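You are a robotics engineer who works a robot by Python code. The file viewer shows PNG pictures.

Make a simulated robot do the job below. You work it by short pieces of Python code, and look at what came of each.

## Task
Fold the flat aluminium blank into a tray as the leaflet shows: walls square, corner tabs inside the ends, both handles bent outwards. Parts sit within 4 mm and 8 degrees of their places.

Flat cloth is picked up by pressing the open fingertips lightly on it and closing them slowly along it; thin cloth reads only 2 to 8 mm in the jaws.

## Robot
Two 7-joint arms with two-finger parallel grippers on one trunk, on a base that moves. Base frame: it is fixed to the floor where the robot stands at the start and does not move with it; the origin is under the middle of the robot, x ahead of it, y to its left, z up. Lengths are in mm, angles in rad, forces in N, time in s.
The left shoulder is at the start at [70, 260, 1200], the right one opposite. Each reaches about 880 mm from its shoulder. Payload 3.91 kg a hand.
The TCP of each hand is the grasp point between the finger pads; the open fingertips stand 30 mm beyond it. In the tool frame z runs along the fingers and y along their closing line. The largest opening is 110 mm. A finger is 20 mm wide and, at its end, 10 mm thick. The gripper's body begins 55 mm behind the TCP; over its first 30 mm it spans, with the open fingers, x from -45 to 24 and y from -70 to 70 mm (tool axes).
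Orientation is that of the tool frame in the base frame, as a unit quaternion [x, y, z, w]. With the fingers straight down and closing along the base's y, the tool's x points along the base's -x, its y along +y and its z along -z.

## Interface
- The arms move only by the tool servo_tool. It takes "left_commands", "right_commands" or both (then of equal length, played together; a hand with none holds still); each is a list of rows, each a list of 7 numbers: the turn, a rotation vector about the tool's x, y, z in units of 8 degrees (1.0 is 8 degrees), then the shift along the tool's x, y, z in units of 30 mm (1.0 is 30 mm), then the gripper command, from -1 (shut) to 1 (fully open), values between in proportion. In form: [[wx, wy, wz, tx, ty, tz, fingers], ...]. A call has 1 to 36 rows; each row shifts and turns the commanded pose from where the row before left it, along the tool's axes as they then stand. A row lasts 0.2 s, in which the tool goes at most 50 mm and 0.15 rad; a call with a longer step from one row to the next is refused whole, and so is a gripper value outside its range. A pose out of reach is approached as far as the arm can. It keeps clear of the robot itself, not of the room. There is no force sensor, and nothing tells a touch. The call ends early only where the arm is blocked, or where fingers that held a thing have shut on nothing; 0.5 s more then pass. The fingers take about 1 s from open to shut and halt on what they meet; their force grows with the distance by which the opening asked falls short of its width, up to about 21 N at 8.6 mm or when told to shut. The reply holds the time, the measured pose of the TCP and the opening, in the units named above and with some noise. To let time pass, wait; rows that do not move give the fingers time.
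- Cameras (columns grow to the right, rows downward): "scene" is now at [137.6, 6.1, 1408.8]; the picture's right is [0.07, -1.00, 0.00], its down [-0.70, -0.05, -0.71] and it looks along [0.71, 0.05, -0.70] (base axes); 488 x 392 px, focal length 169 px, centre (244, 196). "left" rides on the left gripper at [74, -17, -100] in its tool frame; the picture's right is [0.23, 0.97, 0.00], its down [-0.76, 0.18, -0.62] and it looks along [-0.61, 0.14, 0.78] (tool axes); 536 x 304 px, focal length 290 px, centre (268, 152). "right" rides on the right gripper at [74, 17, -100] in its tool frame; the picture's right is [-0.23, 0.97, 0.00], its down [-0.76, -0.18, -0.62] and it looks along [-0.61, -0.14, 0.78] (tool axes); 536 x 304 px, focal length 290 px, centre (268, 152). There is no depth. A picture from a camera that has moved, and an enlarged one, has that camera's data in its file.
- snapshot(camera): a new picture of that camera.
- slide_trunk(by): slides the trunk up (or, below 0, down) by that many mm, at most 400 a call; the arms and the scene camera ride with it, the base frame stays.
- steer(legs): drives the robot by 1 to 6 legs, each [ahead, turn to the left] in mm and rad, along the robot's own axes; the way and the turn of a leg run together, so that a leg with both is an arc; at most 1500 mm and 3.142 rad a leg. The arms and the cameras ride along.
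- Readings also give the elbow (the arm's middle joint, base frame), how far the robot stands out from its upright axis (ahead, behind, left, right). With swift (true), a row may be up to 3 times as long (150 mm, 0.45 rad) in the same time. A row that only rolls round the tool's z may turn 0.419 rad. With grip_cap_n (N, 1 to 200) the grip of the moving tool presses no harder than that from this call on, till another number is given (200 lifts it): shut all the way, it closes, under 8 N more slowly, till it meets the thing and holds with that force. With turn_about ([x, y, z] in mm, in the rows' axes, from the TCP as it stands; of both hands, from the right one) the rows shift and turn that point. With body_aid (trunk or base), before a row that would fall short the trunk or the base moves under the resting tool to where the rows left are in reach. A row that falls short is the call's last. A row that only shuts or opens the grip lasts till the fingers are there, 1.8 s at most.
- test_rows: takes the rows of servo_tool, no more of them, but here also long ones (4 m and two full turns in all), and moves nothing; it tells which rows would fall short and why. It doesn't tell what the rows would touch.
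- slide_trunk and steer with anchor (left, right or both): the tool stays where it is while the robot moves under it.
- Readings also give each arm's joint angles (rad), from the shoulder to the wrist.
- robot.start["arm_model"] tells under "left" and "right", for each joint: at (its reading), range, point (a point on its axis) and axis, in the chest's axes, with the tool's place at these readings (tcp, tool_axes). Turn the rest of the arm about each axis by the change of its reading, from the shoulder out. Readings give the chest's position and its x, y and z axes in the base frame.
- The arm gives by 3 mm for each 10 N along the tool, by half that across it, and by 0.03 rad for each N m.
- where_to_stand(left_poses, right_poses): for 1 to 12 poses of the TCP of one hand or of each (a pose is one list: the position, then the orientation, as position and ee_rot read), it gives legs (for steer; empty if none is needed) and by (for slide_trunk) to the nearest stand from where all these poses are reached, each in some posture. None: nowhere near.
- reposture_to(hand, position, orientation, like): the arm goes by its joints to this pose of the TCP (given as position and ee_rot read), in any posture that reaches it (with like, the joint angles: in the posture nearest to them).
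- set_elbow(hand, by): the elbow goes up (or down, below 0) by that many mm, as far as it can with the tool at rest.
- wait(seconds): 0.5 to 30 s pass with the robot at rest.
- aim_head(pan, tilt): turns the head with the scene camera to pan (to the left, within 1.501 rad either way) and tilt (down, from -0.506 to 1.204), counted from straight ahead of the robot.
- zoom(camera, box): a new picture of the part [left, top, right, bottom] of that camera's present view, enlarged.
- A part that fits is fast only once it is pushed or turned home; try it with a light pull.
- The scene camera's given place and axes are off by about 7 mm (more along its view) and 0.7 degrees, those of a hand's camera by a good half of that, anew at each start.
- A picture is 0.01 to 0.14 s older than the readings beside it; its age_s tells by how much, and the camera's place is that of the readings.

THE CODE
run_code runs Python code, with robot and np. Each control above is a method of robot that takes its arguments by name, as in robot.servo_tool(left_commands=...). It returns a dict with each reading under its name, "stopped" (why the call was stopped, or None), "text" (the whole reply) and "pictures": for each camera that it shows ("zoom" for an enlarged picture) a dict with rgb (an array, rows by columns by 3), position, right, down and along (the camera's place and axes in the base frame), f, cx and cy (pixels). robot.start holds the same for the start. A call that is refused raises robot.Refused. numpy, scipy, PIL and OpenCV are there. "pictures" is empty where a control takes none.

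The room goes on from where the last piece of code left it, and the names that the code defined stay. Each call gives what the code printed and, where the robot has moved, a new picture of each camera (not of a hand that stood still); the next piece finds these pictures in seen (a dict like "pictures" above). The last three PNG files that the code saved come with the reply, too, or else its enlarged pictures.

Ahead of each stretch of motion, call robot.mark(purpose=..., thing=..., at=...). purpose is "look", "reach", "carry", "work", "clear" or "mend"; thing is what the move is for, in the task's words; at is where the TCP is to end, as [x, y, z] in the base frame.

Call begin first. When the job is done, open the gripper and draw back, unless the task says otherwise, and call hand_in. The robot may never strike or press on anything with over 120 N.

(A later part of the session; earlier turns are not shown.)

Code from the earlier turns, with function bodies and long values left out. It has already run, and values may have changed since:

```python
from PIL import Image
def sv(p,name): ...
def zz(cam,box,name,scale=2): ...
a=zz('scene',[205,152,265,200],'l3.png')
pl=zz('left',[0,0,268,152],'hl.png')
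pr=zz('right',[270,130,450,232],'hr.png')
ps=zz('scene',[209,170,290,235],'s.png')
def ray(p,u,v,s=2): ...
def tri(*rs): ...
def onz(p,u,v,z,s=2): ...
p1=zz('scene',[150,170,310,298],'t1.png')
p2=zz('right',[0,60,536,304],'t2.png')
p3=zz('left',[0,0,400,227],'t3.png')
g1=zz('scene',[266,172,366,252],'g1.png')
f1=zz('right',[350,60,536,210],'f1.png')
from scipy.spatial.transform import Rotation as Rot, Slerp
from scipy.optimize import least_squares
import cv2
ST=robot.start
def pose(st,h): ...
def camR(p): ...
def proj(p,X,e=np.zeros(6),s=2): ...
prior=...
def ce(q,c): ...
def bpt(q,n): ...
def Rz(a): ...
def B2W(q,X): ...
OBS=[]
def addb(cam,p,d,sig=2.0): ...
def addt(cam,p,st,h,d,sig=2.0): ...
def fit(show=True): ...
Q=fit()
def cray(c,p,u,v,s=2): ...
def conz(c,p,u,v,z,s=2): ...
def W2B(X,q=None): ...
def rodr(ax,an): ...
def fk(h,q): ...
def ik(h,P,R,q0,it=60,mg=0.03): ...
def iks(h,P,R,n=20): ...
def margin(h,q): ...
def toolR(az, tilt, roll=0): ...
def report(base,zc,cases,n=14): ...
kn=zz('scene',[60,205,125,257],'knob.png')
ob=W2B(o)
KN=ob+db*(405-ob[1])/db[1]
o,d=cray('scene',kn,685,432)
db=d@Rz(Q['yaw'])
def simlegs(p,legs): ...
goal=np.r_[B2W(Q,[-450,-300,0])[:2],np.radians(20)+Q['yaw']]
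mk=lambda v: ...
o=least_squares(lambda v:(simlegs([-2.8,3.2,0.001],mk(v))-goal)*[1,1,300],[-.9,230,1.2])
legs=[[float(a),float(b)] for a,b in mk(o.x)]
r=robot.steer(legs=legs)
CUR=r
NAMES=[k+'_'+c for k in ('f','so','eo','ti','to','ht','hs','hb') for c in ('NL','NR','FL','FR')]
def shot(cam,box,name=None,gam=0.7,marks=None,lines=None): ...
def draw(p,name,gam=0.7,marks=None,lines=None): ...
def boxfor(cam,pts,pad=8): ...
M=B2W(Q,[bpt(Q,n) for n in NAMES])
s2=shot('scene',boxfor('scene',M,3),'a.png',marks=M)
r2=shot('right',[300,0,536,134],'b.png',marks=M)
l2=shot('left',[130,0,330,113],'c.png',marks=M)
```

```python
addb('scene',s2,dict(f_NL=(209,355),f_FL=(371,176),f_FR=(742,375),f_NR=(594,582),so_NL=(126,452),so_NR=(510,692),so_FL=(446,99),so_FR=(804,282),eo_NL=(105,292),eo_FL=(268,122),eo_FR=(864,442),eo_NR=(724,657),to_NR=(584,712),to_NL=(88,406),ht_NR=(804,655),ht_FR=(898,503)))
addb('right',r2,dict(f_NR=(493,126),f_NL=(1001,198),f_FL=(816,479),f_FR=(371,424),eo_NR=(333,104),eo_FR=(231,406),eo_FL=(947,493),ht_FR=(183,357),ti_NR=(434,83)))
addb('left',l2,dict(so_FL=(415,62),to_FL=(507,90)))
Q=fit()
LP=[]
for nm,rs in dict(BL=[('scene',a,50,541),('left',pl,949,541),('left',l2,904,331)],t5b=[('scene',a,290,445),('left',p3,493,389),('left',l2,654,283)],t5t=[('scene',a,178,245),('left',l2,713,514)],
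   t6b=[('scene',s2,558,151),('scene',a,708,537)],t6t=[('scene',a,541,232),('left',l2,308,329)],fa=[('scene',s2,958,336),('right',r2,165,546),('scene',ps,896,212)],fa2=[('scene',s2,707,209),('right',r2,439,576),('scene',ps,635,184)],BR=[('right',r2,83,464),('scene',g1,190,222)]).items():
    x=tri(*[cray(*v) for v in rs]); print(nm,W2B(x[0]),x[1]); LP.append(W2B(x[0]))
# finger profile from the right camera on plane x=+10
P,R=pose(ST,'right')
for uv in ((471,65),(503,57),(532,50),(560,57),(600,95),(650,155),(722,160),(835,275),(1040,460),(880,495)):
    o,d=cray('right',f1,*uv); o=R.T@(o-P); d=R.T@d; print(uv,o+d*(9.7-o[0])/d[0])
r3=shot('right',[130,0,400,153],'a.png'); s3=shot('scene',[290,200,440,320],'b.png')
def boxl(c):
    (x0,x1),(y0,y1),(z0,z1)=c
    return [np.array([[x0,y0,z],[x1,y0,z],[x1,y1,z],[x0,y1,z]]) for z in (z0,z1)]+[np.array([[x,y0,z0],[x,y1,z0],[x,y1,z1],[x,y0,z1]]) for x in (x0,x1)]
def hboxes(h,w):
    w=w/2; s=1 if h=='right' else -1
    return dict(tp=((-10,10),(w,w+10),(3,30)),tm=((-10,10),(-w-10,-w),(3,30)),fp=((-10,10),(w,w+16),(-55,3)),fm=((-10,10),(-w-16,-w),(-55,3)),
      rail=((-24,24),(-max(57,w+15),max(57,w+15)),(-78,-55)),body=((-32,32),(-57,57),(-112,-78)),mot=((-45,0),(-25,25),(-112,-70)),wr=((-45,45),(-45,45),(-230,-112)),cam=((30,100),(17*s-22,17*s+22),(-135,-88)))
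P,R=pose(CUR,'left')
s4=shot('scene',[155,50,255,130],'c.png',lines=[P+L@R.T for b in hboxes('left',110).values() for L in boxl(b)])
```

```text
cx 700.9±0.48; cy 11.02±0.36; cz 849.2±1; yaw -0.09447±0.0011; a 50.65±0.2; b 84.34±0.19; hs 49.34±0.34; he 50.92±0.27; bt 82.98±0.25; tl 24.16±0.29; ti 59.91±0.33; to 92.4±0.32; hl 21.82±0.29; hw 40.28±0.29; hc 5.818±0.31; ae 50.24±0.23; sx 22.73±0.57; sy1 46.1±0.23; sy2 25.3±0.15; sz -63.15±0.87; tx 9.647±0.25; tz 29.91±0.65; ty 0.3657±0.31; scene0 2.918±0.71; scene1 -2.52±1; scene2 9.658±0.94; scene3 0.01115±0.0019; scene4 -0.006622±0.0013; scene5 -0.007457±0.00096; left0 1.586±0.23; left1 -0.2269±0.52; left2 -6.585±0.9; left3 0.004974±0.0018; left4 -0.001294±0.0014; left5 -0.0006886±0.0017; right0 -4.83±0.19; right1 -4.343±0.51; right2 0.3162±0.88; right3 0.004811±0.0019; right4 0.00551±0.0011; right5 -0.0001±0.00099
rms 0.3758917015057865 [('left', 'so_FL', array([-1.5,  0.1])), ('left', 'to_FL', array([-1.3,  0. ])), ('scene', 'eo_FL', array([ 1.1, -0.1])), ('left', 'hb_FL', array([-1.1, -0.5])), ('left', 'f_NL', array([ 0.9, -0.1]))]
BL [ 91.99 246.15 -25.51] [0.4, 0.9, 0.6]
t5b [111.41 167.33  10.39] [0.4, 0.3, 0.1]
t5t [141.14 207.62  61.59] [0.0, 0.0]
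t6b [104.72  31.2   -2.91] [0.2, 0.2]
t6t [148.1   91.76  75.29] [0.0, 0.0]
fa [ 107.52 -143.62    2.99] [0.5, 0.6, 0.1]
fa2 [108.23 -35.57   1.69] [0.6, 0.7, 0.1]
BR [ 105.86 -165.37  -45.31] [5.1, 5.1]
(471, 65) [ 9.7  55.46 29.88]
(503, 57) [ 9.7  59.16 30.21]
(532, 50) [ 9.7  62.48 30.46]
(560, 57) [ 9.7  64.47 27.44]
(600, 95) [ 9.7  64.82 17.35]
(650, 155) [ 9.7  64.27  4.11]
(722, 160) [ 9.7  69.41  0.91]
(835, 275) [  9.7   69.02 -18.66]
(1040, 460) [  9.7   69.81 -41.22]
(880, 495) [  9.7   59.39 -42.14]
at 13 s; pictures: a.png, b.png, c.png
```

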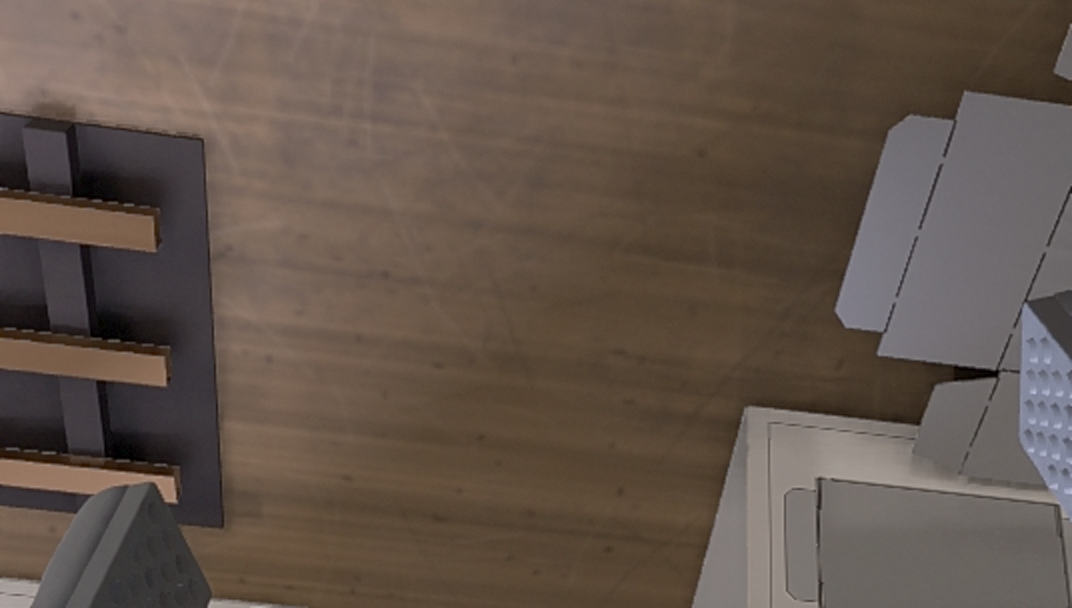

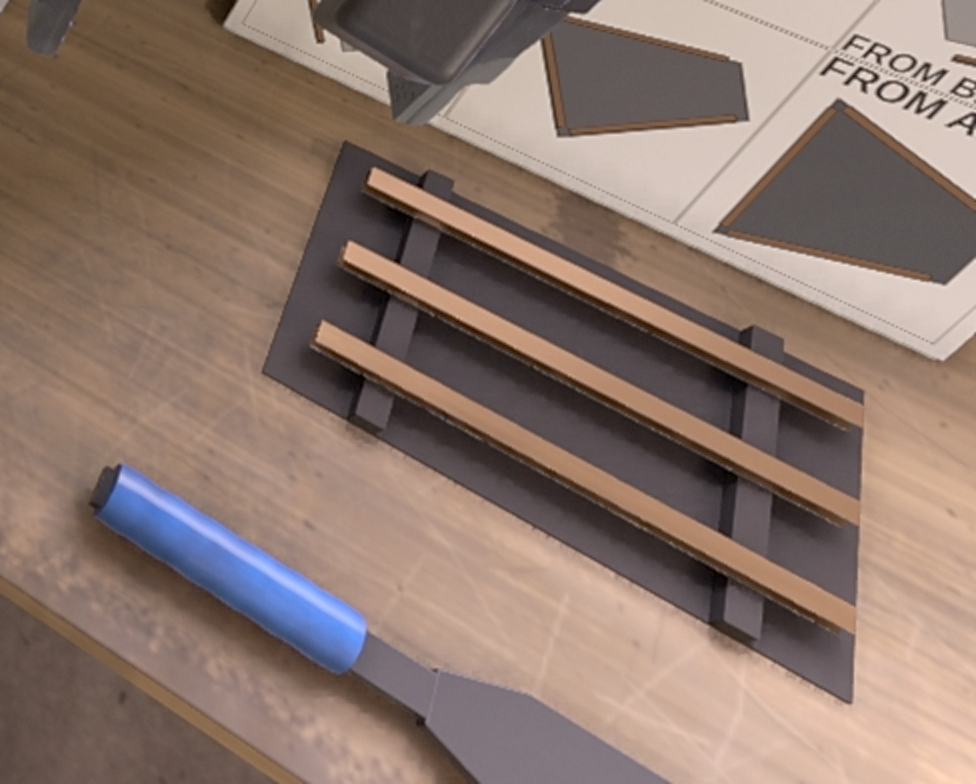

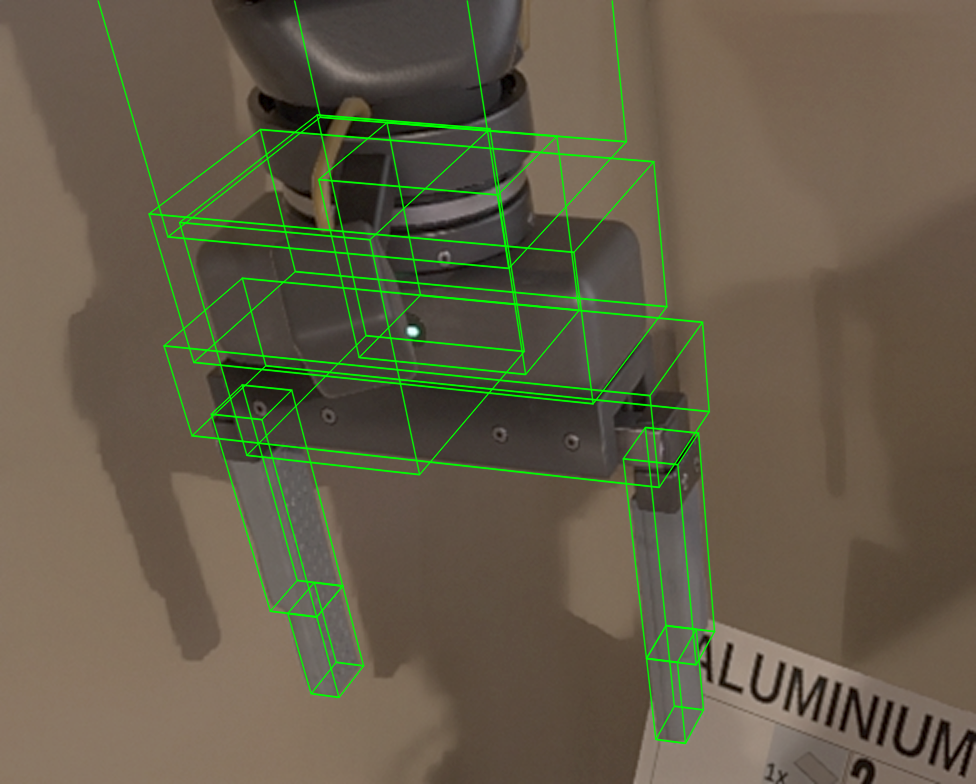

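```python
for rs in ([('right',r3,203,139),('scene',s3,262,372)],[('right',r3,223,526),('scene',s3,344,141)],[('right',r3,203,139),('right',p2,328,419),('scene',s3,262,372)],[('right',r3,701,153),('right',pr,474,76)],[('right',r3,701,153),('right',pr,216,98)]):
    x=tri(*[cray(*v) for v in rs]); print(W2B(x[0]),x[1])
o,d=cray('right',r2,83,464); ob=W2B(o); db=d@Rz(Q['yaw']); n=np.array([1,0,-.565]); print('leaf BR',ob+db*(106.4-ob@n)/(db@n))
x=tri(cray('scene',s2,313,131),cray('left',l2,632,72)); print('light spot',W2B(x[0]),x[1])
print('table edge',[W2B(conz(*v,Q['cz']-26)) for v in (('scene',p1,192,333),('scene',p1,975,450),('right',p2,1070,176),('right',p2,0,296),('scene',s2,0,635),('scene',s2,218,783),('scene',s3,0,577))])
print('spatula',W2B(conz('scene',s3,100,487,Q['cz']-15)))
shot('right',[345,70,435,121],'a.png',gam=0.45);shot('scene',[230,190,290,238],'b.png',gam=0.45);
```

```text
[   7.07 -403.35  -23.71] [0.4, 0.4]
[ 169.16 -398.74   -4.21] [0.1, 0.1]
[   9.62 -404.82  -29.71] [0.6, 0.3, 0.8]
[  23.52 -102.06 -187.41] [87.4, 87.4]
[  68.51 -140.08 -273.51] [34.8, 34.8]
leaf BR [  91.88 -174.83  -25.7 ]
light spot [ 76.51 136.   -32.01] [0.1, 0.1]
table edge [array([-172.14,  274.69,  -26.  ]), array([-171.94, -250.39,  -26.  ]), array([-169.89,  196.4 ,  -26.  ]), array([-172.75, -608.88,  -26.  ]), array([-171.75,   84.9 ,  -26.  ]), array([-171.8 ,  -12.86,  -26.  ]), array([-171.45, -322.4 ,  -26.  ])]
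spatula [-105.41 -347.67  -15.  ]
at 13 s; pictures: a.png, b.png
```

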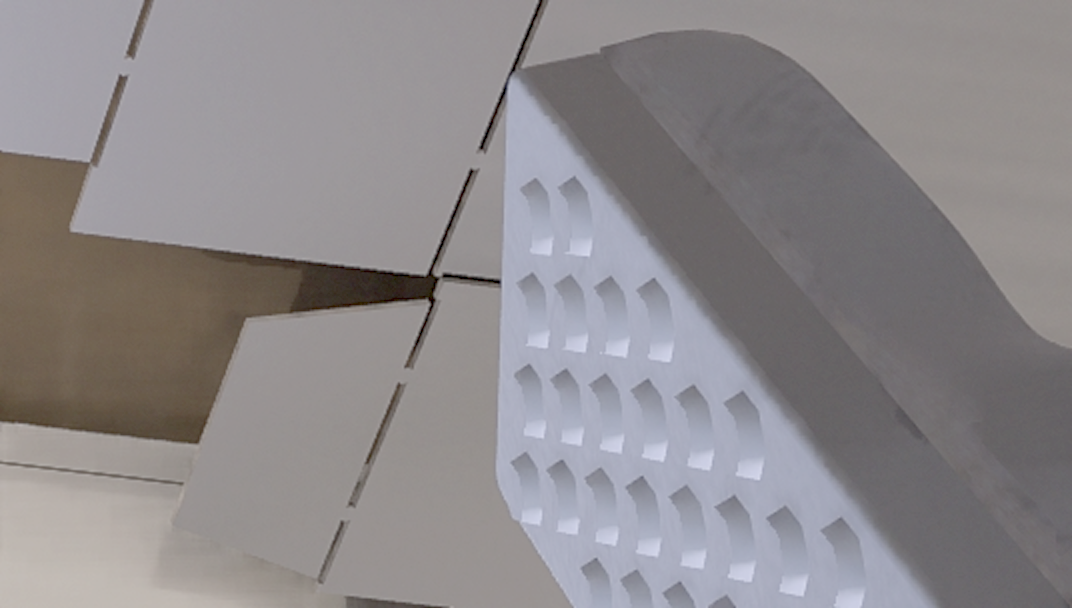

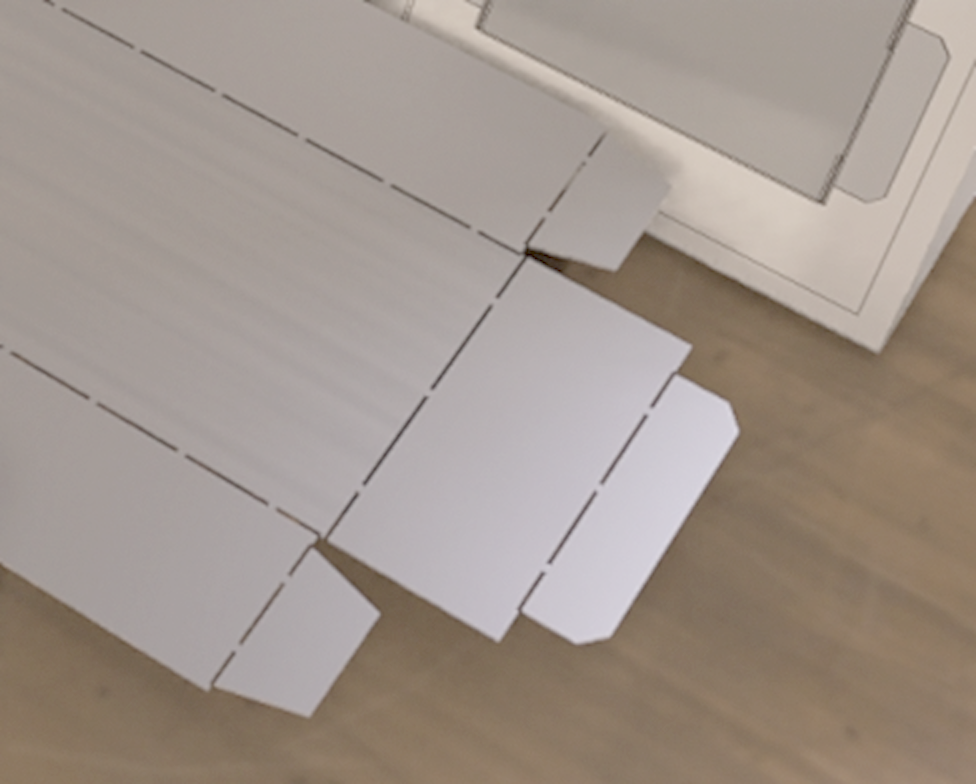

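```python
from scipy.optimize import linprog
TH=1.0
ANG={k:0. for k in ('sN','sF','eL','eR','tNL','tNR','tFL','tFR','hL','hR')}
ex,ey,ez=np.eye(3)
def frames(A,q=None):
    # each panel: origin on hinge, (s along hinge, e outward, n inner normal), polygon in (s,e)
    q=q or Q; F={}
    def rot(e,n,a): a=np.radians(a); return np.cos(a)*e+np.sin(a)*n,-np.sin(a)*e+np.cos(a)*n
    o0=np.array([0,0,-TH/2])
    F['fl']=(o0,ex,ey,ez,np.array([[-q['a'],-q['b']],[q['a'],-q['b']],[q['a'],q['b']],[-q['a'],q['b']]]))
    for c,sg in (('N',-1),('F',1)):
        e,n=rot(sg*ex,ez,A['s'+c]); o=o0+sg*ex*q['a']
        F['s'+c]=(o,ey,e,n,np.array([[-q['bt'],0],[q['bt'],0],[q['bt'],q['hs']],[-q['bt'],q['hs']]]))
        for d,sy in (('L',1),('R',-1)):
            e2,n2=rot(sy*ey,n,A['t'+c+d])
            F['t'+c+d]=(o+sy*ey*q['bt'],e,e2,n2,np.array([[2.5,0],[q['hs']-1,0],[q['to']-q['a'],q['tl']],[q['ti']-q['a'],q['tl']]]))
    for d,sy in (('L',1),('R',-1)):
        e,n=rot(sy*ey,ez,A['e'+d]); o=o0+sy*ey*q['b']
        F['e'+d]=(o,ex,e,n,np.array([[-q['ae'],0],[q['ae'],0],[q['ae'],q['he']],[-q['ae'],q['he']]]))
        e2,n2=rot(e,n,-A['h'+d]); w,l,c=q['hw'],q['hl'],q['hc']
        F['h'+d]=(o+e*q['he'],ex,e2,n2,np.array([[-w,0],[w,0],[w,l-c],[w-c,l],[-w+c,l],[-w,l-c]]))
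    return F
def poly3(f,off=0): return f[0]+f[4][:,:1]*f[1]+f[4][:,1:]*f[2]+off*f[3]
def outlines(A=None,q=None): return [B2W(q or Q,poly3(f)) for f in frames(A or ANG,q).values()]
_pc={}
def ppts(k,f):
    if k not in _pc:
        V=f[4]; pts=[V[i]+(V[(i+1)%len(V)]-V[i])*t for i in range(len(V)) for t in np.linspace(0,1,int(np.linalg.norm(V[(i+1)%len(V)]-V[i])/1.5)+2)]
        pts+=[(x,y) for x in np.arange(V[:,0].min(),V[:,0].max(),3) for y in np.arange(V[:,1].min(),V[:,1].max(),3) if cv2.pointPolygonTest(V.astype(np.float32),(float(x),float(y)),False)>0]
        _pc[k]=np.array(pts)
    u=_pc[k]; return f[0]+u[:,:1]*f[1]+u[:,1:]*f[2]
def sdf(h,P,R,w,X):
    T=(X-P)@R; best=(1e9,None)
    for k,b in hboxes(h,w).items():
        b=np.array(b,float); d=np.abs(T-b.mean(1))-(b[:,1]-b[:,0])/2
        s=(np.linalg.norm(np.maximum(d,0),axis=1)+np.minimum(d.max(1),0)).min()
        if s<best[0]: best=(s,k)
    return best
def hpts(h,P,R,w,n=2):
    return np.vstack([P+np.array(np.meshgrid(*[np.linspace(*r,n) for r in b])).reshape(3,-1).T@R.T for b in hboxes(h,w).values()])
LEAF=np.array([[106.3+0.565*z,y,z] for z in np.r_[np.arange(-26,40,2.),np.arange(40,232,8.)] for y in np.arange(-175,247,5.)])
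def clear(h,path,As=None,lim=25):
    out={}
    for i,(P,R,w) in enumerate(path):
        A=As[i] if As else ANG
        d={k:sdf(h,P,R,w,ppts(k,f)) for k,f in frames(A).items()}
        d['leaf']=sdf(h,P,R,w,LEAF); d['table']=(hpts(h,P,R,w)[:,2].min()+27,'')
        for k,v in d.items():
            if k not in out or v[0]<out[k][0]: out[k]=(v[0],v[1],i)
    return ', '.join(f"{k} {v[0]:.1f}({v[1]}@{v[2]})" for k,v in sorted(out.items(),key=lambda kv:kv[1][0]) if v[0]<lim)
def touch(P,R,box,fs):
    # how far the box stands through the outer faces of panels fs (along their inner normal), and where
    best=(-1e9,None,None)
    for o,s,e,n,V in fs:
        A=[];b=[]
        for i in range(3): A+=[R[:,i],-R[:,i]]; b+=[box[i][1]+R[:,i]@P,-box[i][0]-R[:,i]@P]
        for i in range(len(V)):
            d=V[(i+1)%len(V)]-V[i]; m=d[1]*s-d[0]*e; A.append(m); b.append(m@(o+V[i,0]*s+V[i,1]*e))
        r=linprog(-n,A_ub=np.array(A),b_ub=np.array(b),bounds=[(None,None)]*3)
        if r.success and (r.x-o)@n+TH/2>best[0]: best=((r.x-o)@n+TH/2,r.x,n)
    return best
def lowbox(h,w): return ((-10,10),(-w/2-10,-w/2),(-55,30)) if h=='right' else ((-10,10),(w/2,w/2+10),(-55,30))
def lead(h,w): return np.array([0,-w/2 if h=='right' else w/2,30])
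def at_lead(h,c,R,w=110): return (np.array(c,float)-R@lead(h,w),R,w)
def foldpath(h,key,c0,Rf,angs,w=110,A0=None,also=(),slide=None):
    A=dict(A0 or ANG); A[key]=angs[0]; R=Rf(angs[0]); P=np.array(c0,float)-R@lead(h,w); out=[];As=[];cs=[]
    for i,an in enumerate(angs):
        if i:
            f0=frames(A)[key]; loc=np.array(f0[1:4])@(x-f0[0]); xt=R.T@(x-P)
            if slide: loc=loc+np.array(slide(an))-np.array(slide(angs[i-1]))
            A=dict(A); A[key]=an; f1_=frames(A)[key]; R=Rf(an); P=f1_[0]+loc@np.array(f1_[1:4])-R@xt
        F=frames(A); g,x,n=touch(P,R,lowbox(h,w),[F[k] for k in (key,)+tuple(also)]); P=P-g*n; x=x-g*n
        out.append((P,R,w)); As.append(A); cs.append(np.array(F[key][1:3])@(x-F[key][0]))
    return out,As,np.array(cs)
Q0=dict(Q)
def toW(p): return (B2W(Q,p[0]),Rz(Q['yaw'])@p[1],p[2])
def toB(p): return (W2B(p[0]),Rz(Q['yaw']).T@p[1],p[2])
def meas(h): return toB(pose(CUR,h)+(CUR[h+'_gripper_width'],))
CMD={h:pose(CUR,h)+(110,) for h in ('left','right')}
def cmd(h): return toB(CMD[h])
def rows(h,path):
    P,R,_=CMD[h]; out=[]
    for p in path:
        P2,R2,w=toW(p); out.append([float(v) for v in np.r_[Rot.from_matrix(R.T@R2).as_rotvec()/np.radians(8),R.T@(P2-P)/30,np.clip(w/55-1,-1,1)]]); P,R=P2,R2
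    return out
def route(keys,step=35,rstep=0.11,blend=25,ease=True):
    # smooth path through key poses (first is the start, not returned)
    D=[]
    for k0,k1 in zip(keys[:-1],keys[1:]):
        rv=Rot.from_matrix(k0[1].T@k1[1]).as_rotvec(); n=max(1,int(np.ceil(max(np.linalg.norm(k1[0]-k0[0]),np.linalg.norm(rv)*step/rstep))))
        D+=[np.r_[k0[0]+(k1[0]-k0[0])*t,(k0[1]@Rot.from_rotvec(rv*t).as_matrix()).ravel(),k0[2]+(k1[2]-k0[2])*t] for t in np.arange(n)/n]
    D.append(np.r_[keys[-1][0],keys[-1][1].ravel(),keys[-1][2]]); D=np.array(D); N=len(D)
    E=np.array([D[i-m:i+m+1].mean(0) for i in range(N) for m in [int(min(blend,i,N-1-i))]])
    n=int(np.ceil((N-1)/step*(1.3 if ease else 1)))+(1 if ease else 0); t=np.arange(1,n+1)/n
    if ease: t=0.45*t+0.55*(3*t*t-2*t**3)
    out=[]
    for u in t*(N-1):
        i=min(int(u),N-2); v=E[i]+(E[i+1]-E[i])*(u-i); U,_,Vt=np.linalg.svd(v[3:12].reshape(3,3)); out.append((v[:3],U@Vt,v[12]))
    return out
def chest(): return np.array(CUR['chest position']),np.array(CUR['chest axes']).T
def status(hs=('left','right')):
    for h in hs:
        m=meas(h); c=cmd(h)
        print(h,'tcp',m[0],'lead',m[0]+m[1]@lead(h,m[2]),'err',m[0]-c[0],'rot err deg',np.degrees(Rot.from_matrix(m[1]@c[1].T).as_rotvec()),'w',m[2],'q',np.array(CUR[h+'_joint angles']),'elbow',W2B(CUR[h+'_elbow']).round())
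def go(left=None,right=None,test=False,quiet=False,**kw):
    global CUR
    ps_={h:list(p) for h,p in (('left',left),('right',right)) if p}; n=max(map(len,ps_.values()))
    for h in ps_: ps_[h]+= [ps_[h][-1]]*(n-len(ps_[h]))
    if test:
        idx=sorted(set(np.linspace(0,n-1,min(n,36)).round().astype(int)))
        print(n,'rows:',robot.test_rows(**{h+'_commands':rows(h,[p[i] for i in idx]) for h,p in ps_.items()})['text']); return
    for i in range(0,n,36):
        CUR=robot.servo_tool(**{h+'_commands':rows(h,p[i:i+36]) for h,p in ps_.items()},**kw)
        if CUR['stopped']:
            print('STOPPED',CUR['stopped'],CUR['text'])
            for h in ps_: CMD[h]=pose(CUR,h)+(CMD[h][2],)
            status(tuple(ps_)); raise RuntimeError('stopped')
        for h in ps_: CMD[h]=toW(ps_[h][i:i+36][-1])
    if not quiet: status(tuple(ps_))
def mark(purpose,thing,p): robot.mark(purpose=purpose,thing=thing,at=[round(float(v),1) for v in toW(p)[0]])
def armsim(h,path,q=None):
    c,Rc=chest(); q=np.array(CUR[h+'_joint angles']) if q is None else q; out=[]
    for p in path:
        P,R,_=toW(p); q2=ik(h,Rc.T@(P-c),Rc.T@R,q,mg=0.0)
        if q2 is None: print('ik fail at',len(out)); break
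        q=q2; pp=W2B(fk(h,q)[2]@Rc.T+c); out.append((q,pp))
    return out
RR=toolR(90,22,-90)
angs=[0,12,24,36,48,60,70,80,88,94]
fp,As,cs=foldpath('right','tNR',(-76,-102,-4),lambda a:RR,angs)
print(cs.T); print([p[0]+p[1]@lead('right',110) for p in fp]); print(clear('right',fp,As))
app=route([cmd('right'),at_lead('right',(-76,-150,14),RR),at_lead('right',(-76,-116,-7),RR)])
print(clear('right',app)); go(right=app+fp,test=True); print(armsim('right',app+fp)[-1])
```

```text
[[15.35 35.35 35.35 35.35 35.35 35.35 35.35 35.35 35.35 35.35]
 [24.16 24.16 18.61 18.61 18.61 18.61 18.61 18.61 18.61 18.61]]
[array([ -76.  , -102.  ,   -3.08]), array([ -76.  , -101.58,    1.96]), array([ -76.  , -100.19,    6.61]), array([-76.  , -98.34,  10.04]), array([-76.  , -95.81,  13.  ]), array([-76.  , -92.73,  15.37]), array([-76.  , -89.82,  16.82]), array([-76.  , -86.71,  17.74]), array([-76.  , -84.13,  18.09]), array([-76.  , -82.19,  18.1 ])]
tNR 0.5(tm@0), sN 9.8(tm@9), table 14.7(@0), eR 15.8(tm@0), fl 18.0(tm@9)
table 10.7(@17), tNR 11.0(tm@17), eR 15.8(tm@17)
28 rows: right hand would fall short: row 11, 12, 13, 14, 15, 16, 17, 18 (row 11: joint 7 at its end (1 is at the shoulder); short by 17.0 mm and 0.07 rad; another posture of the arm reaches the last pose; with body_aid the robot looks for a place from which the rows are in reach)
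ik fail at 10
(array([ 1.27,  0.59, -1.45,  2.37, -0.97, -0.49, -2.99]), array([[-317.93, -452.38,  431.57],
       [-292.81, -520.28,  431.61],
       [-186.46, -548.08,  403.42],
       [  69.15, -582.92,  335.97],
       [ -22.88, -369.41,  363.16],
       [ -61.17, -331.48,  307.38],
       [ -63.95, -294.16,  267.07]]))
at 13 s; pictures: scene
```

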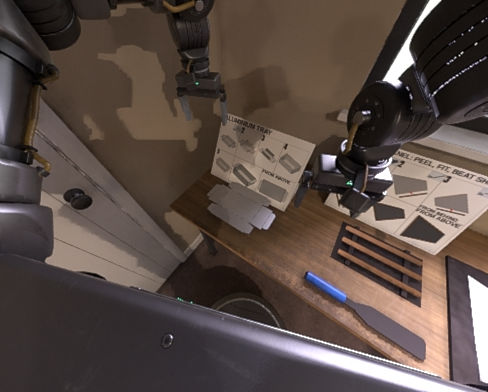

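```python
def jpath(h,p,like):
    c,Rc=chest(); P,R,_=toW(p); q1=ik(h,Rc.T@(P-c),Rc.T@R,like); q0=np.array(CUR[h+'_joint angles']); path=[]; el=[]
    for t in np.linspace(0,1,15):
        P,R,pp,_=fk(h,q0+(q1-q0)*t); path.append(toB((Rc@P+c,Rc@R,110))); el.append(W2B(pp@Rc.T+c))
    return q1,path,np.array(el)
def repost(h,p,like):
    global CUR
    P,R,w=toW(p); CUR=robot.reposture_to(hand=h,position=[float(v) for v in P],orientation=[float(v) for v in Rot.from_matrix(R).as_quat()],like=[float(v) for v in like])
    print(CUR['stopped']); CMD[h]=(P,R,CMD[h][2]); status((h,))
preR=at_lead('right',(-76,-190,70),RR)
qR,path,el=jpath('right',preR,[0.6,0.5,-1.1,2.0,-0.5,-0.4,2.25]); print(qR,np.array([p[0] for p in path]).round(),el[-1].round(),clear('right',path,lim=150))
for o in ((-25,25,90),(-35,30,90),(-45,40,90)):
    for c in ((-70,100,-5),(80,100,-5)):
        p=at_lead('left',c,toolR(*o)); cc,Rc=chest(); P,R,_=toW(p); S_=iks('left',Rc.T@(P-cc),Rc.T@R,20); print(o,c)
        for q in sorted(S_,key=lambda q:q[2])[::2]: pp=W2B(fk('left',q)[2]@Rc.T+cc); print('   ',q,pp[3].round(),pp[4].round())
```

```text
[ 0.5   0.71 -1.02  2.29 -0.48 -0.45  2.5 ] [[ -63. -279.  324.]
 [ -76. -260.  302.]
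 [ -89. -243.  285.]
 [-102. -226.  270.]
 [-112. -211.  259.]
 [-121. -197.  250.]
 [-126. -185.  242.]
 [-128. -176.  235.]
 [-127. -168.  227.]
 [-122. -164.  218.]
 [-115. -163.  207.]
 [-106. -165.  193.]
 [ -95. -171.  176.]
 [ -85. -182.  155.]
 [ -76. -197.  132.]] [[-318. -452.  432.]
 [-293. -520.  432.]
 [-228. -575.  356.]
 [ -64. -676.  172.]
 [ -49. -446.  211.]
 [ -76. -373.  203.]
 [ -76. -322.  183.]] hR 78.0(tm@14), eR 86.1(tm@14), table 87.7(@14), tNR 106.1(tm@14), sN 125.9(tm@13), fl 125.9(tm@13)
(-25, 25, 90) (-70, 100, -5)
    [ 0.35  1.05 -0.96  1.98 -0.12 -0.15  2.48] [-498.  294.  239.] [-291.  213.  164.]
    [ 0.03  0.75 -0.26  1.96 -0.64 -0.2   2.32] [-526.  218.  150.] [-292.  215.  160.]
(-25, 25, 90) (80, 100, -5)
    [ 0.86  0.79 -1.35  1.57 -0.12 -0.07  2.65] [-351.  278.  250.] [-142.  209.  168.]
    [ 0.64  0.72 -0.92  1.56 -0.38 -0.11  2.47] [-370.  251.  200.] [-142.  211.  166.]
    [ 0.39  0.3  -0.03  1.47 -1.02 -0.38  2.01] [-357.  128.  108.] [-144.  218.  145.]
    [ 1.5  -0.07  2.54  1.37  1.42 -0.78 -2.5 ] [-118.   91.  378.] [-94. 229. 191.]
(-35, 30, 90) (-70, 100, -5)
    [ 0.8   1.1  -1.44  1.92 -0.14 -0.03  2.57] [-449.  321.  294.] [-258.  234.  190.]
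    [ 0.51  1.05 -1.    1.91 -0.36 -0.04  2.5 ] [-472.  304.  254.] [-258.  235.  190.]
    [ 0.41  1.01 -0.83  1.91 -0.46 -0.05  2.47] [-480.  293.  236.] [-258.  235.  189.]
    [ 0.16  0.75 -0.26  1.88 -0.91 -0.13  2.32] [-489.  229.  157.] [-257.  240.  185.]
    [ 0.15  0.43  0.18  1.83 -1.38 -0.28  2.2 ] [-454.  147.   97.] [-256.  246.  175.]
(-35, 30, 90) (80, 100, -5)
    [ 1.36  0.71 -2.15  1.47  0.19  0.11  2.96] [-276.  282.  350.] [-112.  224.  193.]
    [ 0.69  0.65 -0.79  1.43 -0.72 -0.02  2.35] [-342.  241.  203.] [-108.  233.  191.]
    [ 0.66  0.62 -0.69  1.41 -0.78 -0.05  2.3 ] [-342.  232.  192.] [-108.  235.  189.]
    [ 0.53  0.36 -0.14  1.33 -1.16 -0.31  2.02] [-325.  162.  140.] [-109.  245.  171.]
    [ 0.52  0.28  0.02  1.3  -1.26 -0.4   1.95] [-315.  139.  132.] [-109.  246.  164.]
(-45, 40, 90) (-70, 100, -5)
    [ 0.95  1.03 -1.44  1.87 -0.47  0.01  2.58] [-410.  321.  307.] [-206.  235.  229.]
    [ 0.59  0.94 -0.85  1.85 -0.8  -0.05  2.47] [-432.  294.  241.] [-205.  239.  227.]
    [ 0.48  0.86 -0.62  1.83 -0.96 -0.09  2.42] [-436.  275.  212.] [-204.  242.  225.]
(-45, 40, 90) (80, 100, -5)
    [ 1.46  0.62 -2.2   1.38 -0.02  0.27  2.95] [-243.  265.  378.] [-67. 218. 230.]
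    [ 0.8   0.51 -0.64  1.22 -1.12 -0.11  2.17] [-288.  216.  212.] [-56. 242. 223.]
    [ 0.76 -0.37  0.74  1.33  0.65 -1.83 -0.63] [-185.  -51.  185.] [-27. 121. 200.]
at 13 s; pictures: none, as the robot has not moved
```

```python
preR=at_lead('right',(-76,-165,40),RR)
qR,path,el=jpath('right',preR,[0.45,0.55,-0.95,2.1,-0.5,-0.4,2.35]); print(qR,clear('right',path,lim=80))
mark('reach','near right corner tab',fp[0])
repost('right',preR,qR)
M=B2W(Q,[bpt(Q,n) for n in NAMES])
r4=shot('right',boxfor('right',M,3),'a.png',marks=M)
```

```text
[ 0.41  0.6  -0.96  2.17 -0.51 -0.44  2.39] hR 44.1(tm@14), eR 48.4(tm@14), table 57.7(@14), tNR 69.1(tm@14)
None
right tcp [ -75.35 -171.69  102.69] lead [ -75.15 -164.77   40.25] err [0.65 0.52 0.46] rot err deg [-0.2  -0.17 -0.09] w 110.4 q [ 0.42  0.6  -0.97  2.18 -0.51 -0.45  2.39] elbow [ -85. -649.  138.]
at 19 s; pictures: scene, right, a.png
```

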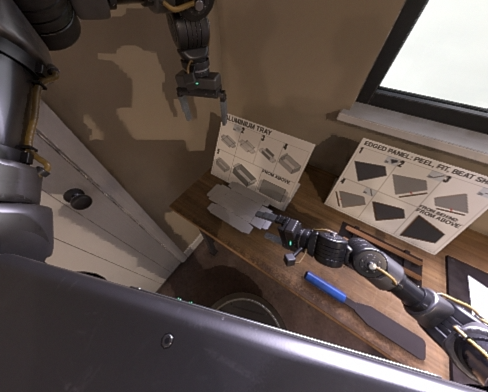

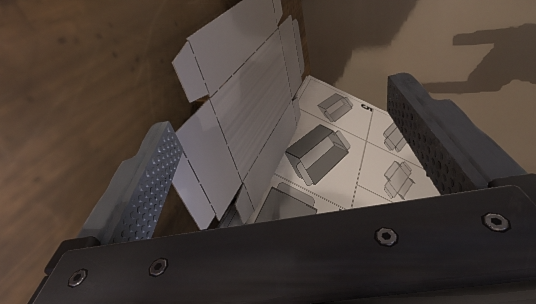

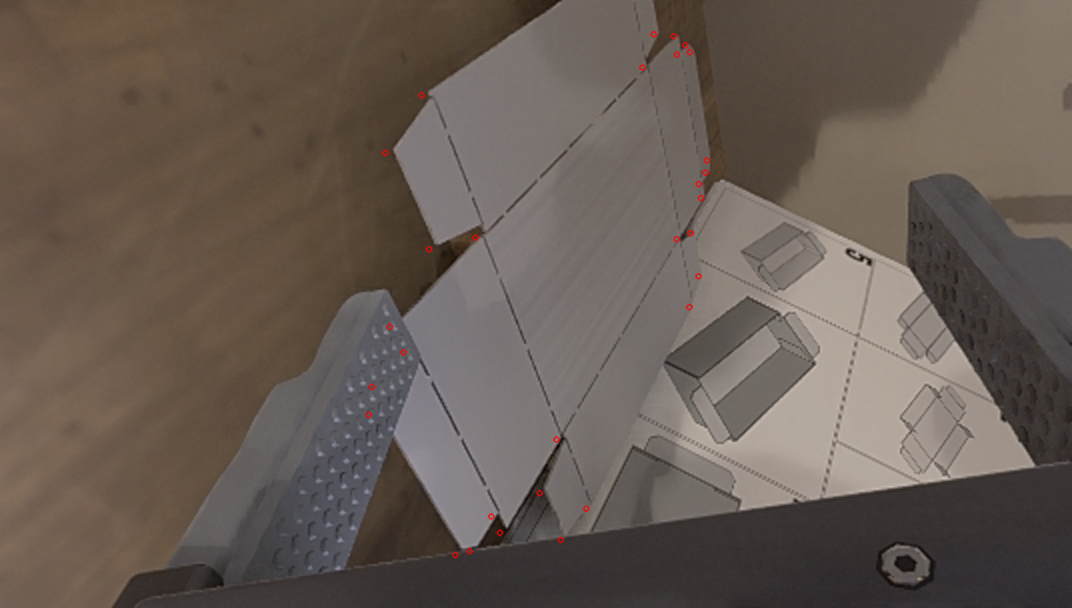

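```python
r5=shot('right',[160,35,280,125],'a.png',marks=M)
P,R=pose(CUR,'right'); tips=np.array([P+R@[x,y,30] for x in (10,-10) for y in (55,-55)])
s5=shot('scene',[235,195,316,260],'b.png',gam=0.55,marks=np.vstack([M,tips]+[P+R@[Q['sx'],y,Q['sz']] for y in (46.1,25.3,-25.3,-46.1)]))
r6=shot('right',[170,150,300,240],'c.png',marks=M)
for p in (r4,r5,r6): print(p['position'],p['along'],p['right'],p['age_s'])
```

```text
[ 529.  -232.1 1005.6] [ 0.67  0.61 -0.43] [0.26 0.35 0.9 ] 0.018
[ 529.  -232.1 1005.6] [ 0.67  0.61 -0.43] [0.26 0.35 0.9 ] 0.018
[ 529.  -232.1 1005.6] [ 0.67  0.61 -0.43] [0.26 0.35 0.9 ] 0.018
at 19 s; pictures: a.png, b.png, c.png
```

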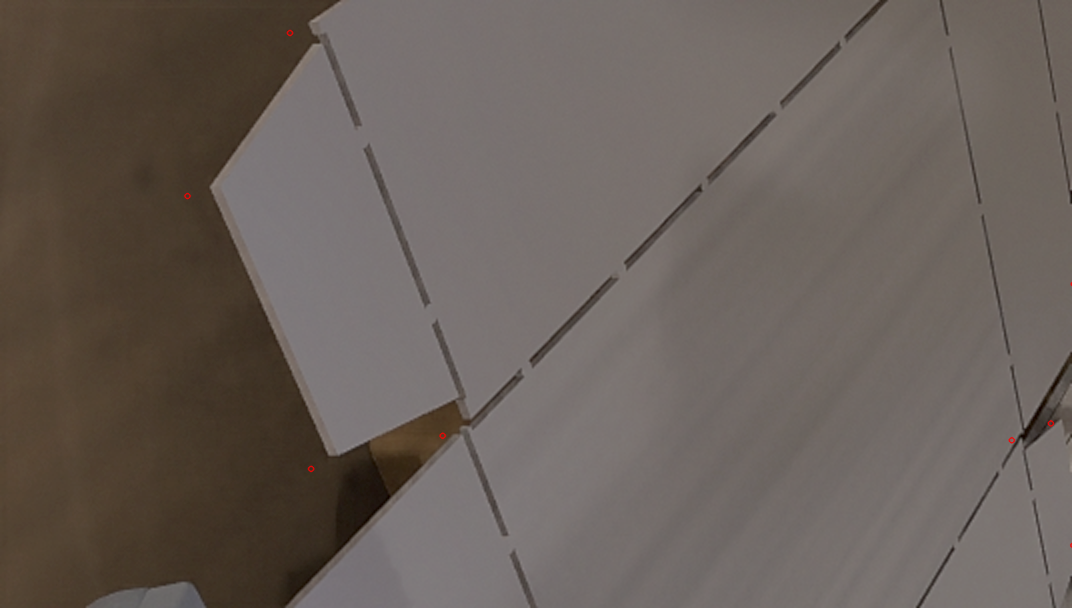

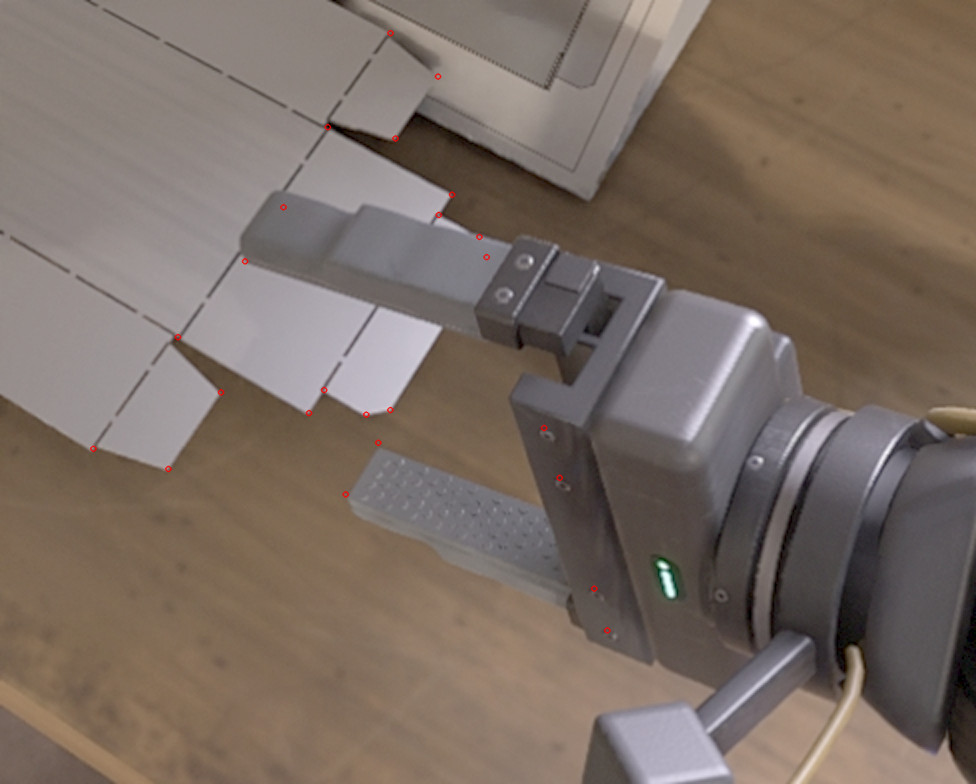

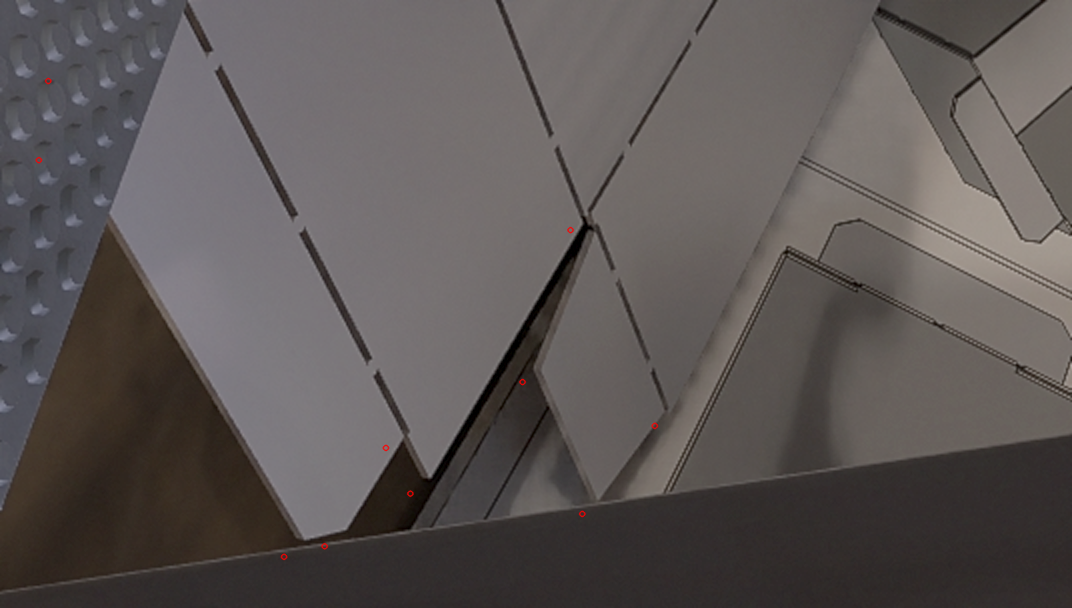

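```python
addb('right',r5,dict(so_NR=(321,28),to_NR=(221,188),ti_NR=(339,456),f_NR=(466,425),f_FL=(1023,437)),2.5)
addb('right',r6,dict(f_FR=(588,220),ti_FR=(541,370),to_FR=(600,499),so_FR=(669,414),eo_FR=(434,478),hb_FR=(408,434),ht_FR=(306,540),hs_FR=(346,530)),2.5)
addt('scene',s5,CUR,'right',{'s++':(548,435),'s+':(563,484),'s-':(598,595),'s--':(611,636),'t+-':(349,500),'t--':(382,448)})
def fit(show=True):
    keys=list(prior); m=np.array([prior[k][0] for k in keys],float); sd=np.array([prior[k][1] for k in keys],float); nk=len(keys)
    gs={}; gi=[]
    for c,p,uv,f,s,n in OBS:
        gi.append(-1 if n.startswith(c) else gs.setdefault((c,)+tuple(np.round(p['position'],1)),len(gs)))
    gsd=np.array([.4]*3+[.0015]*3)
    def res(z):
        q=dict(zip(keys,m+z[:nk]*sd)); G=np.vstack([z[nk:].reshape(-1,6)*gsd,np.zeros(6)])
        return np.concatenate([z]+[(proj(p,f(q),ce(q,c)+G[g])[0]-uv)/s for (c,p,uv,f,s,n),g in zip(OBS,gi)])
    o=least_squares(res,np.zeros(nk+6*len(gs)),max_nfev=8)
    q=dict(zip(keys,m+o.x[:nk]*sd)); C=np.linalg.inv(o.jac.T@o.jac)
    print('; '.join(f"{k} {q[k]:.4g}±{np.sqrt(C[i,i])*sd[i]:.2g}" for i,k in enumerate(keys)))
    rr=o.fun[len(o.x):].reshape(-1,2); print('rms',rr.std(),[(OBS[i][0],OBS[i][5],rr[i].round(1)) for i in np.argsort(-np.abs(rr).max(1))[:5]]); print(o.x[nk:].reshape(-1,6))
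    return q
Q=fit()
print([W2B(conz('right',r5,211,188,Q['cz']-t)) for t in (0,1,1.5,2)],bpt(Q,'to_NR'))
print('block',[W2B(conz('right',r5,369,447,Q['cz']-t)) for t in (22,26,30,34)])
for nm,rs in dict(BL=[('scene',a,50,541),('left',pl,949,541),('left',l2,904,331),('right',r4,722,180)],t5b=[('scene',a,290,445),('left',p3,493,389),('left',l2,654,283),('right',r4,742,256)],t6b=[('scene',s2,558,151),('scene',a,708,537),('right',r4,666,362)],t6t=[('scene',a,541,232),('left',l2,308,329),('right',r4,816,365)],fa=[('scene',s2,958,336),('right',r2,165,546),('scene',ps,896,212)]).items():
    x=tri(*[cray(*v) for v in rs]); print(nm,W2B(x[0]),x[1])
for rs in ([('right',r4,257,131),('right',pr,474,76)],[('right',r4,129,96),('right',pr,216,98)],[('right',r4,257,131),('right',r3,701,153)],[('right',r3,203,139),('right',p2,328,419),('scene',s3,262,372)]):
    x=tri(*[cray(*v) for v in rs]); print(W2B(x[0]),x[1])
```

```text
cx 700.5±0.68; cy 11.44±0.4; cz 851.5±0.62; yaw -0.09431±0.0012; a 50.73±0.18; b 84.33±0.19; hs 49.06±0.26; he 50.86±0.24; bt 82.88±0.22; tl 24.1±0.23; ti 60±0.25; to 92.23±0.28; hl 21.87±0.24; hw 40.18±0.25; hc 5.821±0.25; ae 50.19±0.22; sx 23.3±0.39; sy1 46.18±0.21; sy2 25.35±0.14; sz -65.19±0.53; tx 9.789±0.22; tz 28.74±0.52; ty 0.7172±0.29; scene0 3.348±0.78; scene1 -3.237±0.95; scene2 8.196±0.88; scene3 0.01157±0.0017; scene4 -0.007484±0.0016; scene5 -0.007488±0.0014; left0 1.697±0.25; left1 0.51±0.45; left2 -8.646±0.62; left3 0.003983±0.0021; left4 -0.001116±0.0019; left5 -1.561e-05±0.0019; right0 -5.009±0.19; right1 -3.595±0.43; right2 -1.755±0.59; right3 0.003982±0.0017; right4 0.006001±0.0014; right5 -0.0006478±0.0014
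rms 0.3616703578170466 [('left', 'hb_FL', array([-1.2, -0.6])), ('right', 'eo_FR', array([-1.1,  0.5])), ('scene', 'eo_FL', array([ 1.1, -0.1])), ('scene', 'ht_FL', array([-0.9,  0.5])), ('right', 'f_FL', array([ 0.5, -0.9]))]
[[-0.01 -0.   -0.01  0.22 -0.06 -0.01]
 [ 0.17  0.    0.16 -0.08  0.29  0.18]
 [ 0.07  0.02  0.04  0.01  0.18 -0.06]
 [-0.12 -0.1   0.19  0.08 -0.36 -0.15]
 [ 0.51  0.08  0.06 -0.06  0.41  0.01]
 [-0.25 -0.01 -0.05  0.06 -0.41 -0.19]
 [-0.77  0.25 -1.18  0.1  -0.48 -0.39]
 [ 0.19  0.05 -0.11 -0.09  0.28  0.02]]
[array([ -92.28, -107.4 ,    0.  ]), array([ -91.88, -106.39,   -1.  ]), array([ -91.68, -105.88,   -1.5 ]), array([ -91.48, -105.38,   -2.  ])] [ -92.23 -106.99    0.  ]
block [array([-43.76, -77.8 , -22.  ]), array([-41.22, -73.58, -26.  ]), array([-38.69, -69.36, -30.  ]), array([-36.16, -65.14, -34.  ])]
BL [ 92.28 245.84 -25.17] [0.7, 1.1, 0.5, 1.1]
t5b [113.2  166.96   9.03] [1.2, 0.5, 1.1, 2.3]
t6b [103.81  30.57  -1.67] [0.4, 0.8, 0.8]
t6t [149.5   91.25  74.03] [0.6, 0.8, 1.0]
fa [ 107.95 -143.81    2.23] [0.5, 0.6, 0.1]
[-75.92 -53.02 -94.77] [20.8, 20.8]
[-117.33 -133.48  -34.67] [14.6, 14.6]
[-109.19 -253.55  157.93] [44.2, 44.2]
[   9.6  -404.93  -29.47] [0.5, 0.3, 0.6]
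at 19 s; pictures: none, as the robot has not moved
```

```python
prior['tz']=(30,2.0); Q=fit()
```

```text
cx 700.9±0.71; cy 11.28±0.41; cz 851.6±0.63; yaw -0.09456±0.0012; a 50.76±0.18; b 84.4±0.19; hs 49.12±0.26; he 50.92±0.24; bt 82.96±0.22; tl 24.13±0.23; ti 60.05±0.25; to 92.31±0.28; hl 21.91±0.25; hw 40.24±0.25; hc 5.828±0.25; ae 50.25±0.22; sx 23.03±0.41; sy1 46.18±0.21; sy2 25.35±0.14; sz -65.93±0.62; tx 9.777±0.22; tz 27.52±0.74; ty 0.5321±0.3; scene0 3.219±0.78; scene1 -4.176±1; scene2 7.595±0.92; scene3 0.01062±0.0018; scene4 -0.006681±0.0016; scene5 -0.007386±0.0014; left0 1.641±0.25; left1 1.166±0.53; left2 -9.056±0.64; left3 0.003873±0.0021; left4 -0.001122±0.0019; left5 2.948e-05±0.0019; right0 -4.898±0.2; right1 -2.905±0.52; right2 -2.153±0.61; right3 0.004326±0.0017; right4 0.005446±0.0014; right5 -0.0005887±0.0014
rms 0.34542006114992696 [('left', 'hb_FL', array([-1.2, -0.6])), ('right', 'eo_FR', array([-1.1,  0.4])), ('scene', 'eo_FL', array([ 1.1, -0.1])), ('scene', 'ht_FL', array([-0.9,  0.5])), ('scene', 'ti_FR', array([-0.4, -0.8]))]
[[-0.15 -0.13  0.03  0.4  -0.32  0.03]
 [ 0.22 -0.04  0.2  -0.04  0.39  0.27]
 [ 0.03 -0.07  0.05  0.17  0.1  -0.07]
 [-0.13 -0.12  0.14  0.19 -0.43 -0.13]
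 [ 0.29  0.09  0.07 -0.12  0.19 -0.1 ]
 [-0.35  0.   -0.06  0.04 -0.57 -0.27]
 [-0.44  0.09 -0.92  0.17 -0.19 -0.28]
 [ 0.33  0.18 -0.12 -0.39  0.63 -0.03]]
at 19 s; pictures: none, as the robot has not moved
```

```python
_pc.clear()
angs=[0,7,14,24,36,48,60,70,80,88,94]
fp,As,cs=foldpath('right','tNR',(-76,-100.5,-4),lambda a:RR,angs)
app=route([cmd('right'),at_lead('right',(-76,-122,-5),RR),at_lead('right',(-76,-100.5,-8),RR)],step=18,blend=12)
print(clear('right',app))
go(right=app+fp[:3])
def look(h,c,rad=30,A=None,nm=('a.png','b.png')):
    pts=B2W(Q,np.array(c)+rad*np.vstack([np.eye(3),-np.eye(3)]))
    p=shot(h,boxfor(h,pts,3),nm[0],lines=outlines(A))
    s=shot('scene',boxfor('scene',np.vstack(outlines(A)),3),nm[1],lines=outlines(A))
    return p,s
v=look('right',(-70,-90,5),35,As[2])
```

```text
tNR 4.5(tm@6), table 9.7(@6), eR 15.7(tm@3), sN 19.1(tm@6), fl 23.4(tm@6)
right tcp [ -76.25 -107.26   65.08] lead [ -76.29 -100.07    2.67] err [-0.25 -0.14  0.66] rot err deg [0.05 0.03 0.05] w 110.4 q [ 0.41  0.41 -1.01  1.97 -0.46 -0.44  2.25] elbow [-101. -587.  109.]
at 22 s; pictures: scene, right, a.png, b.png
```

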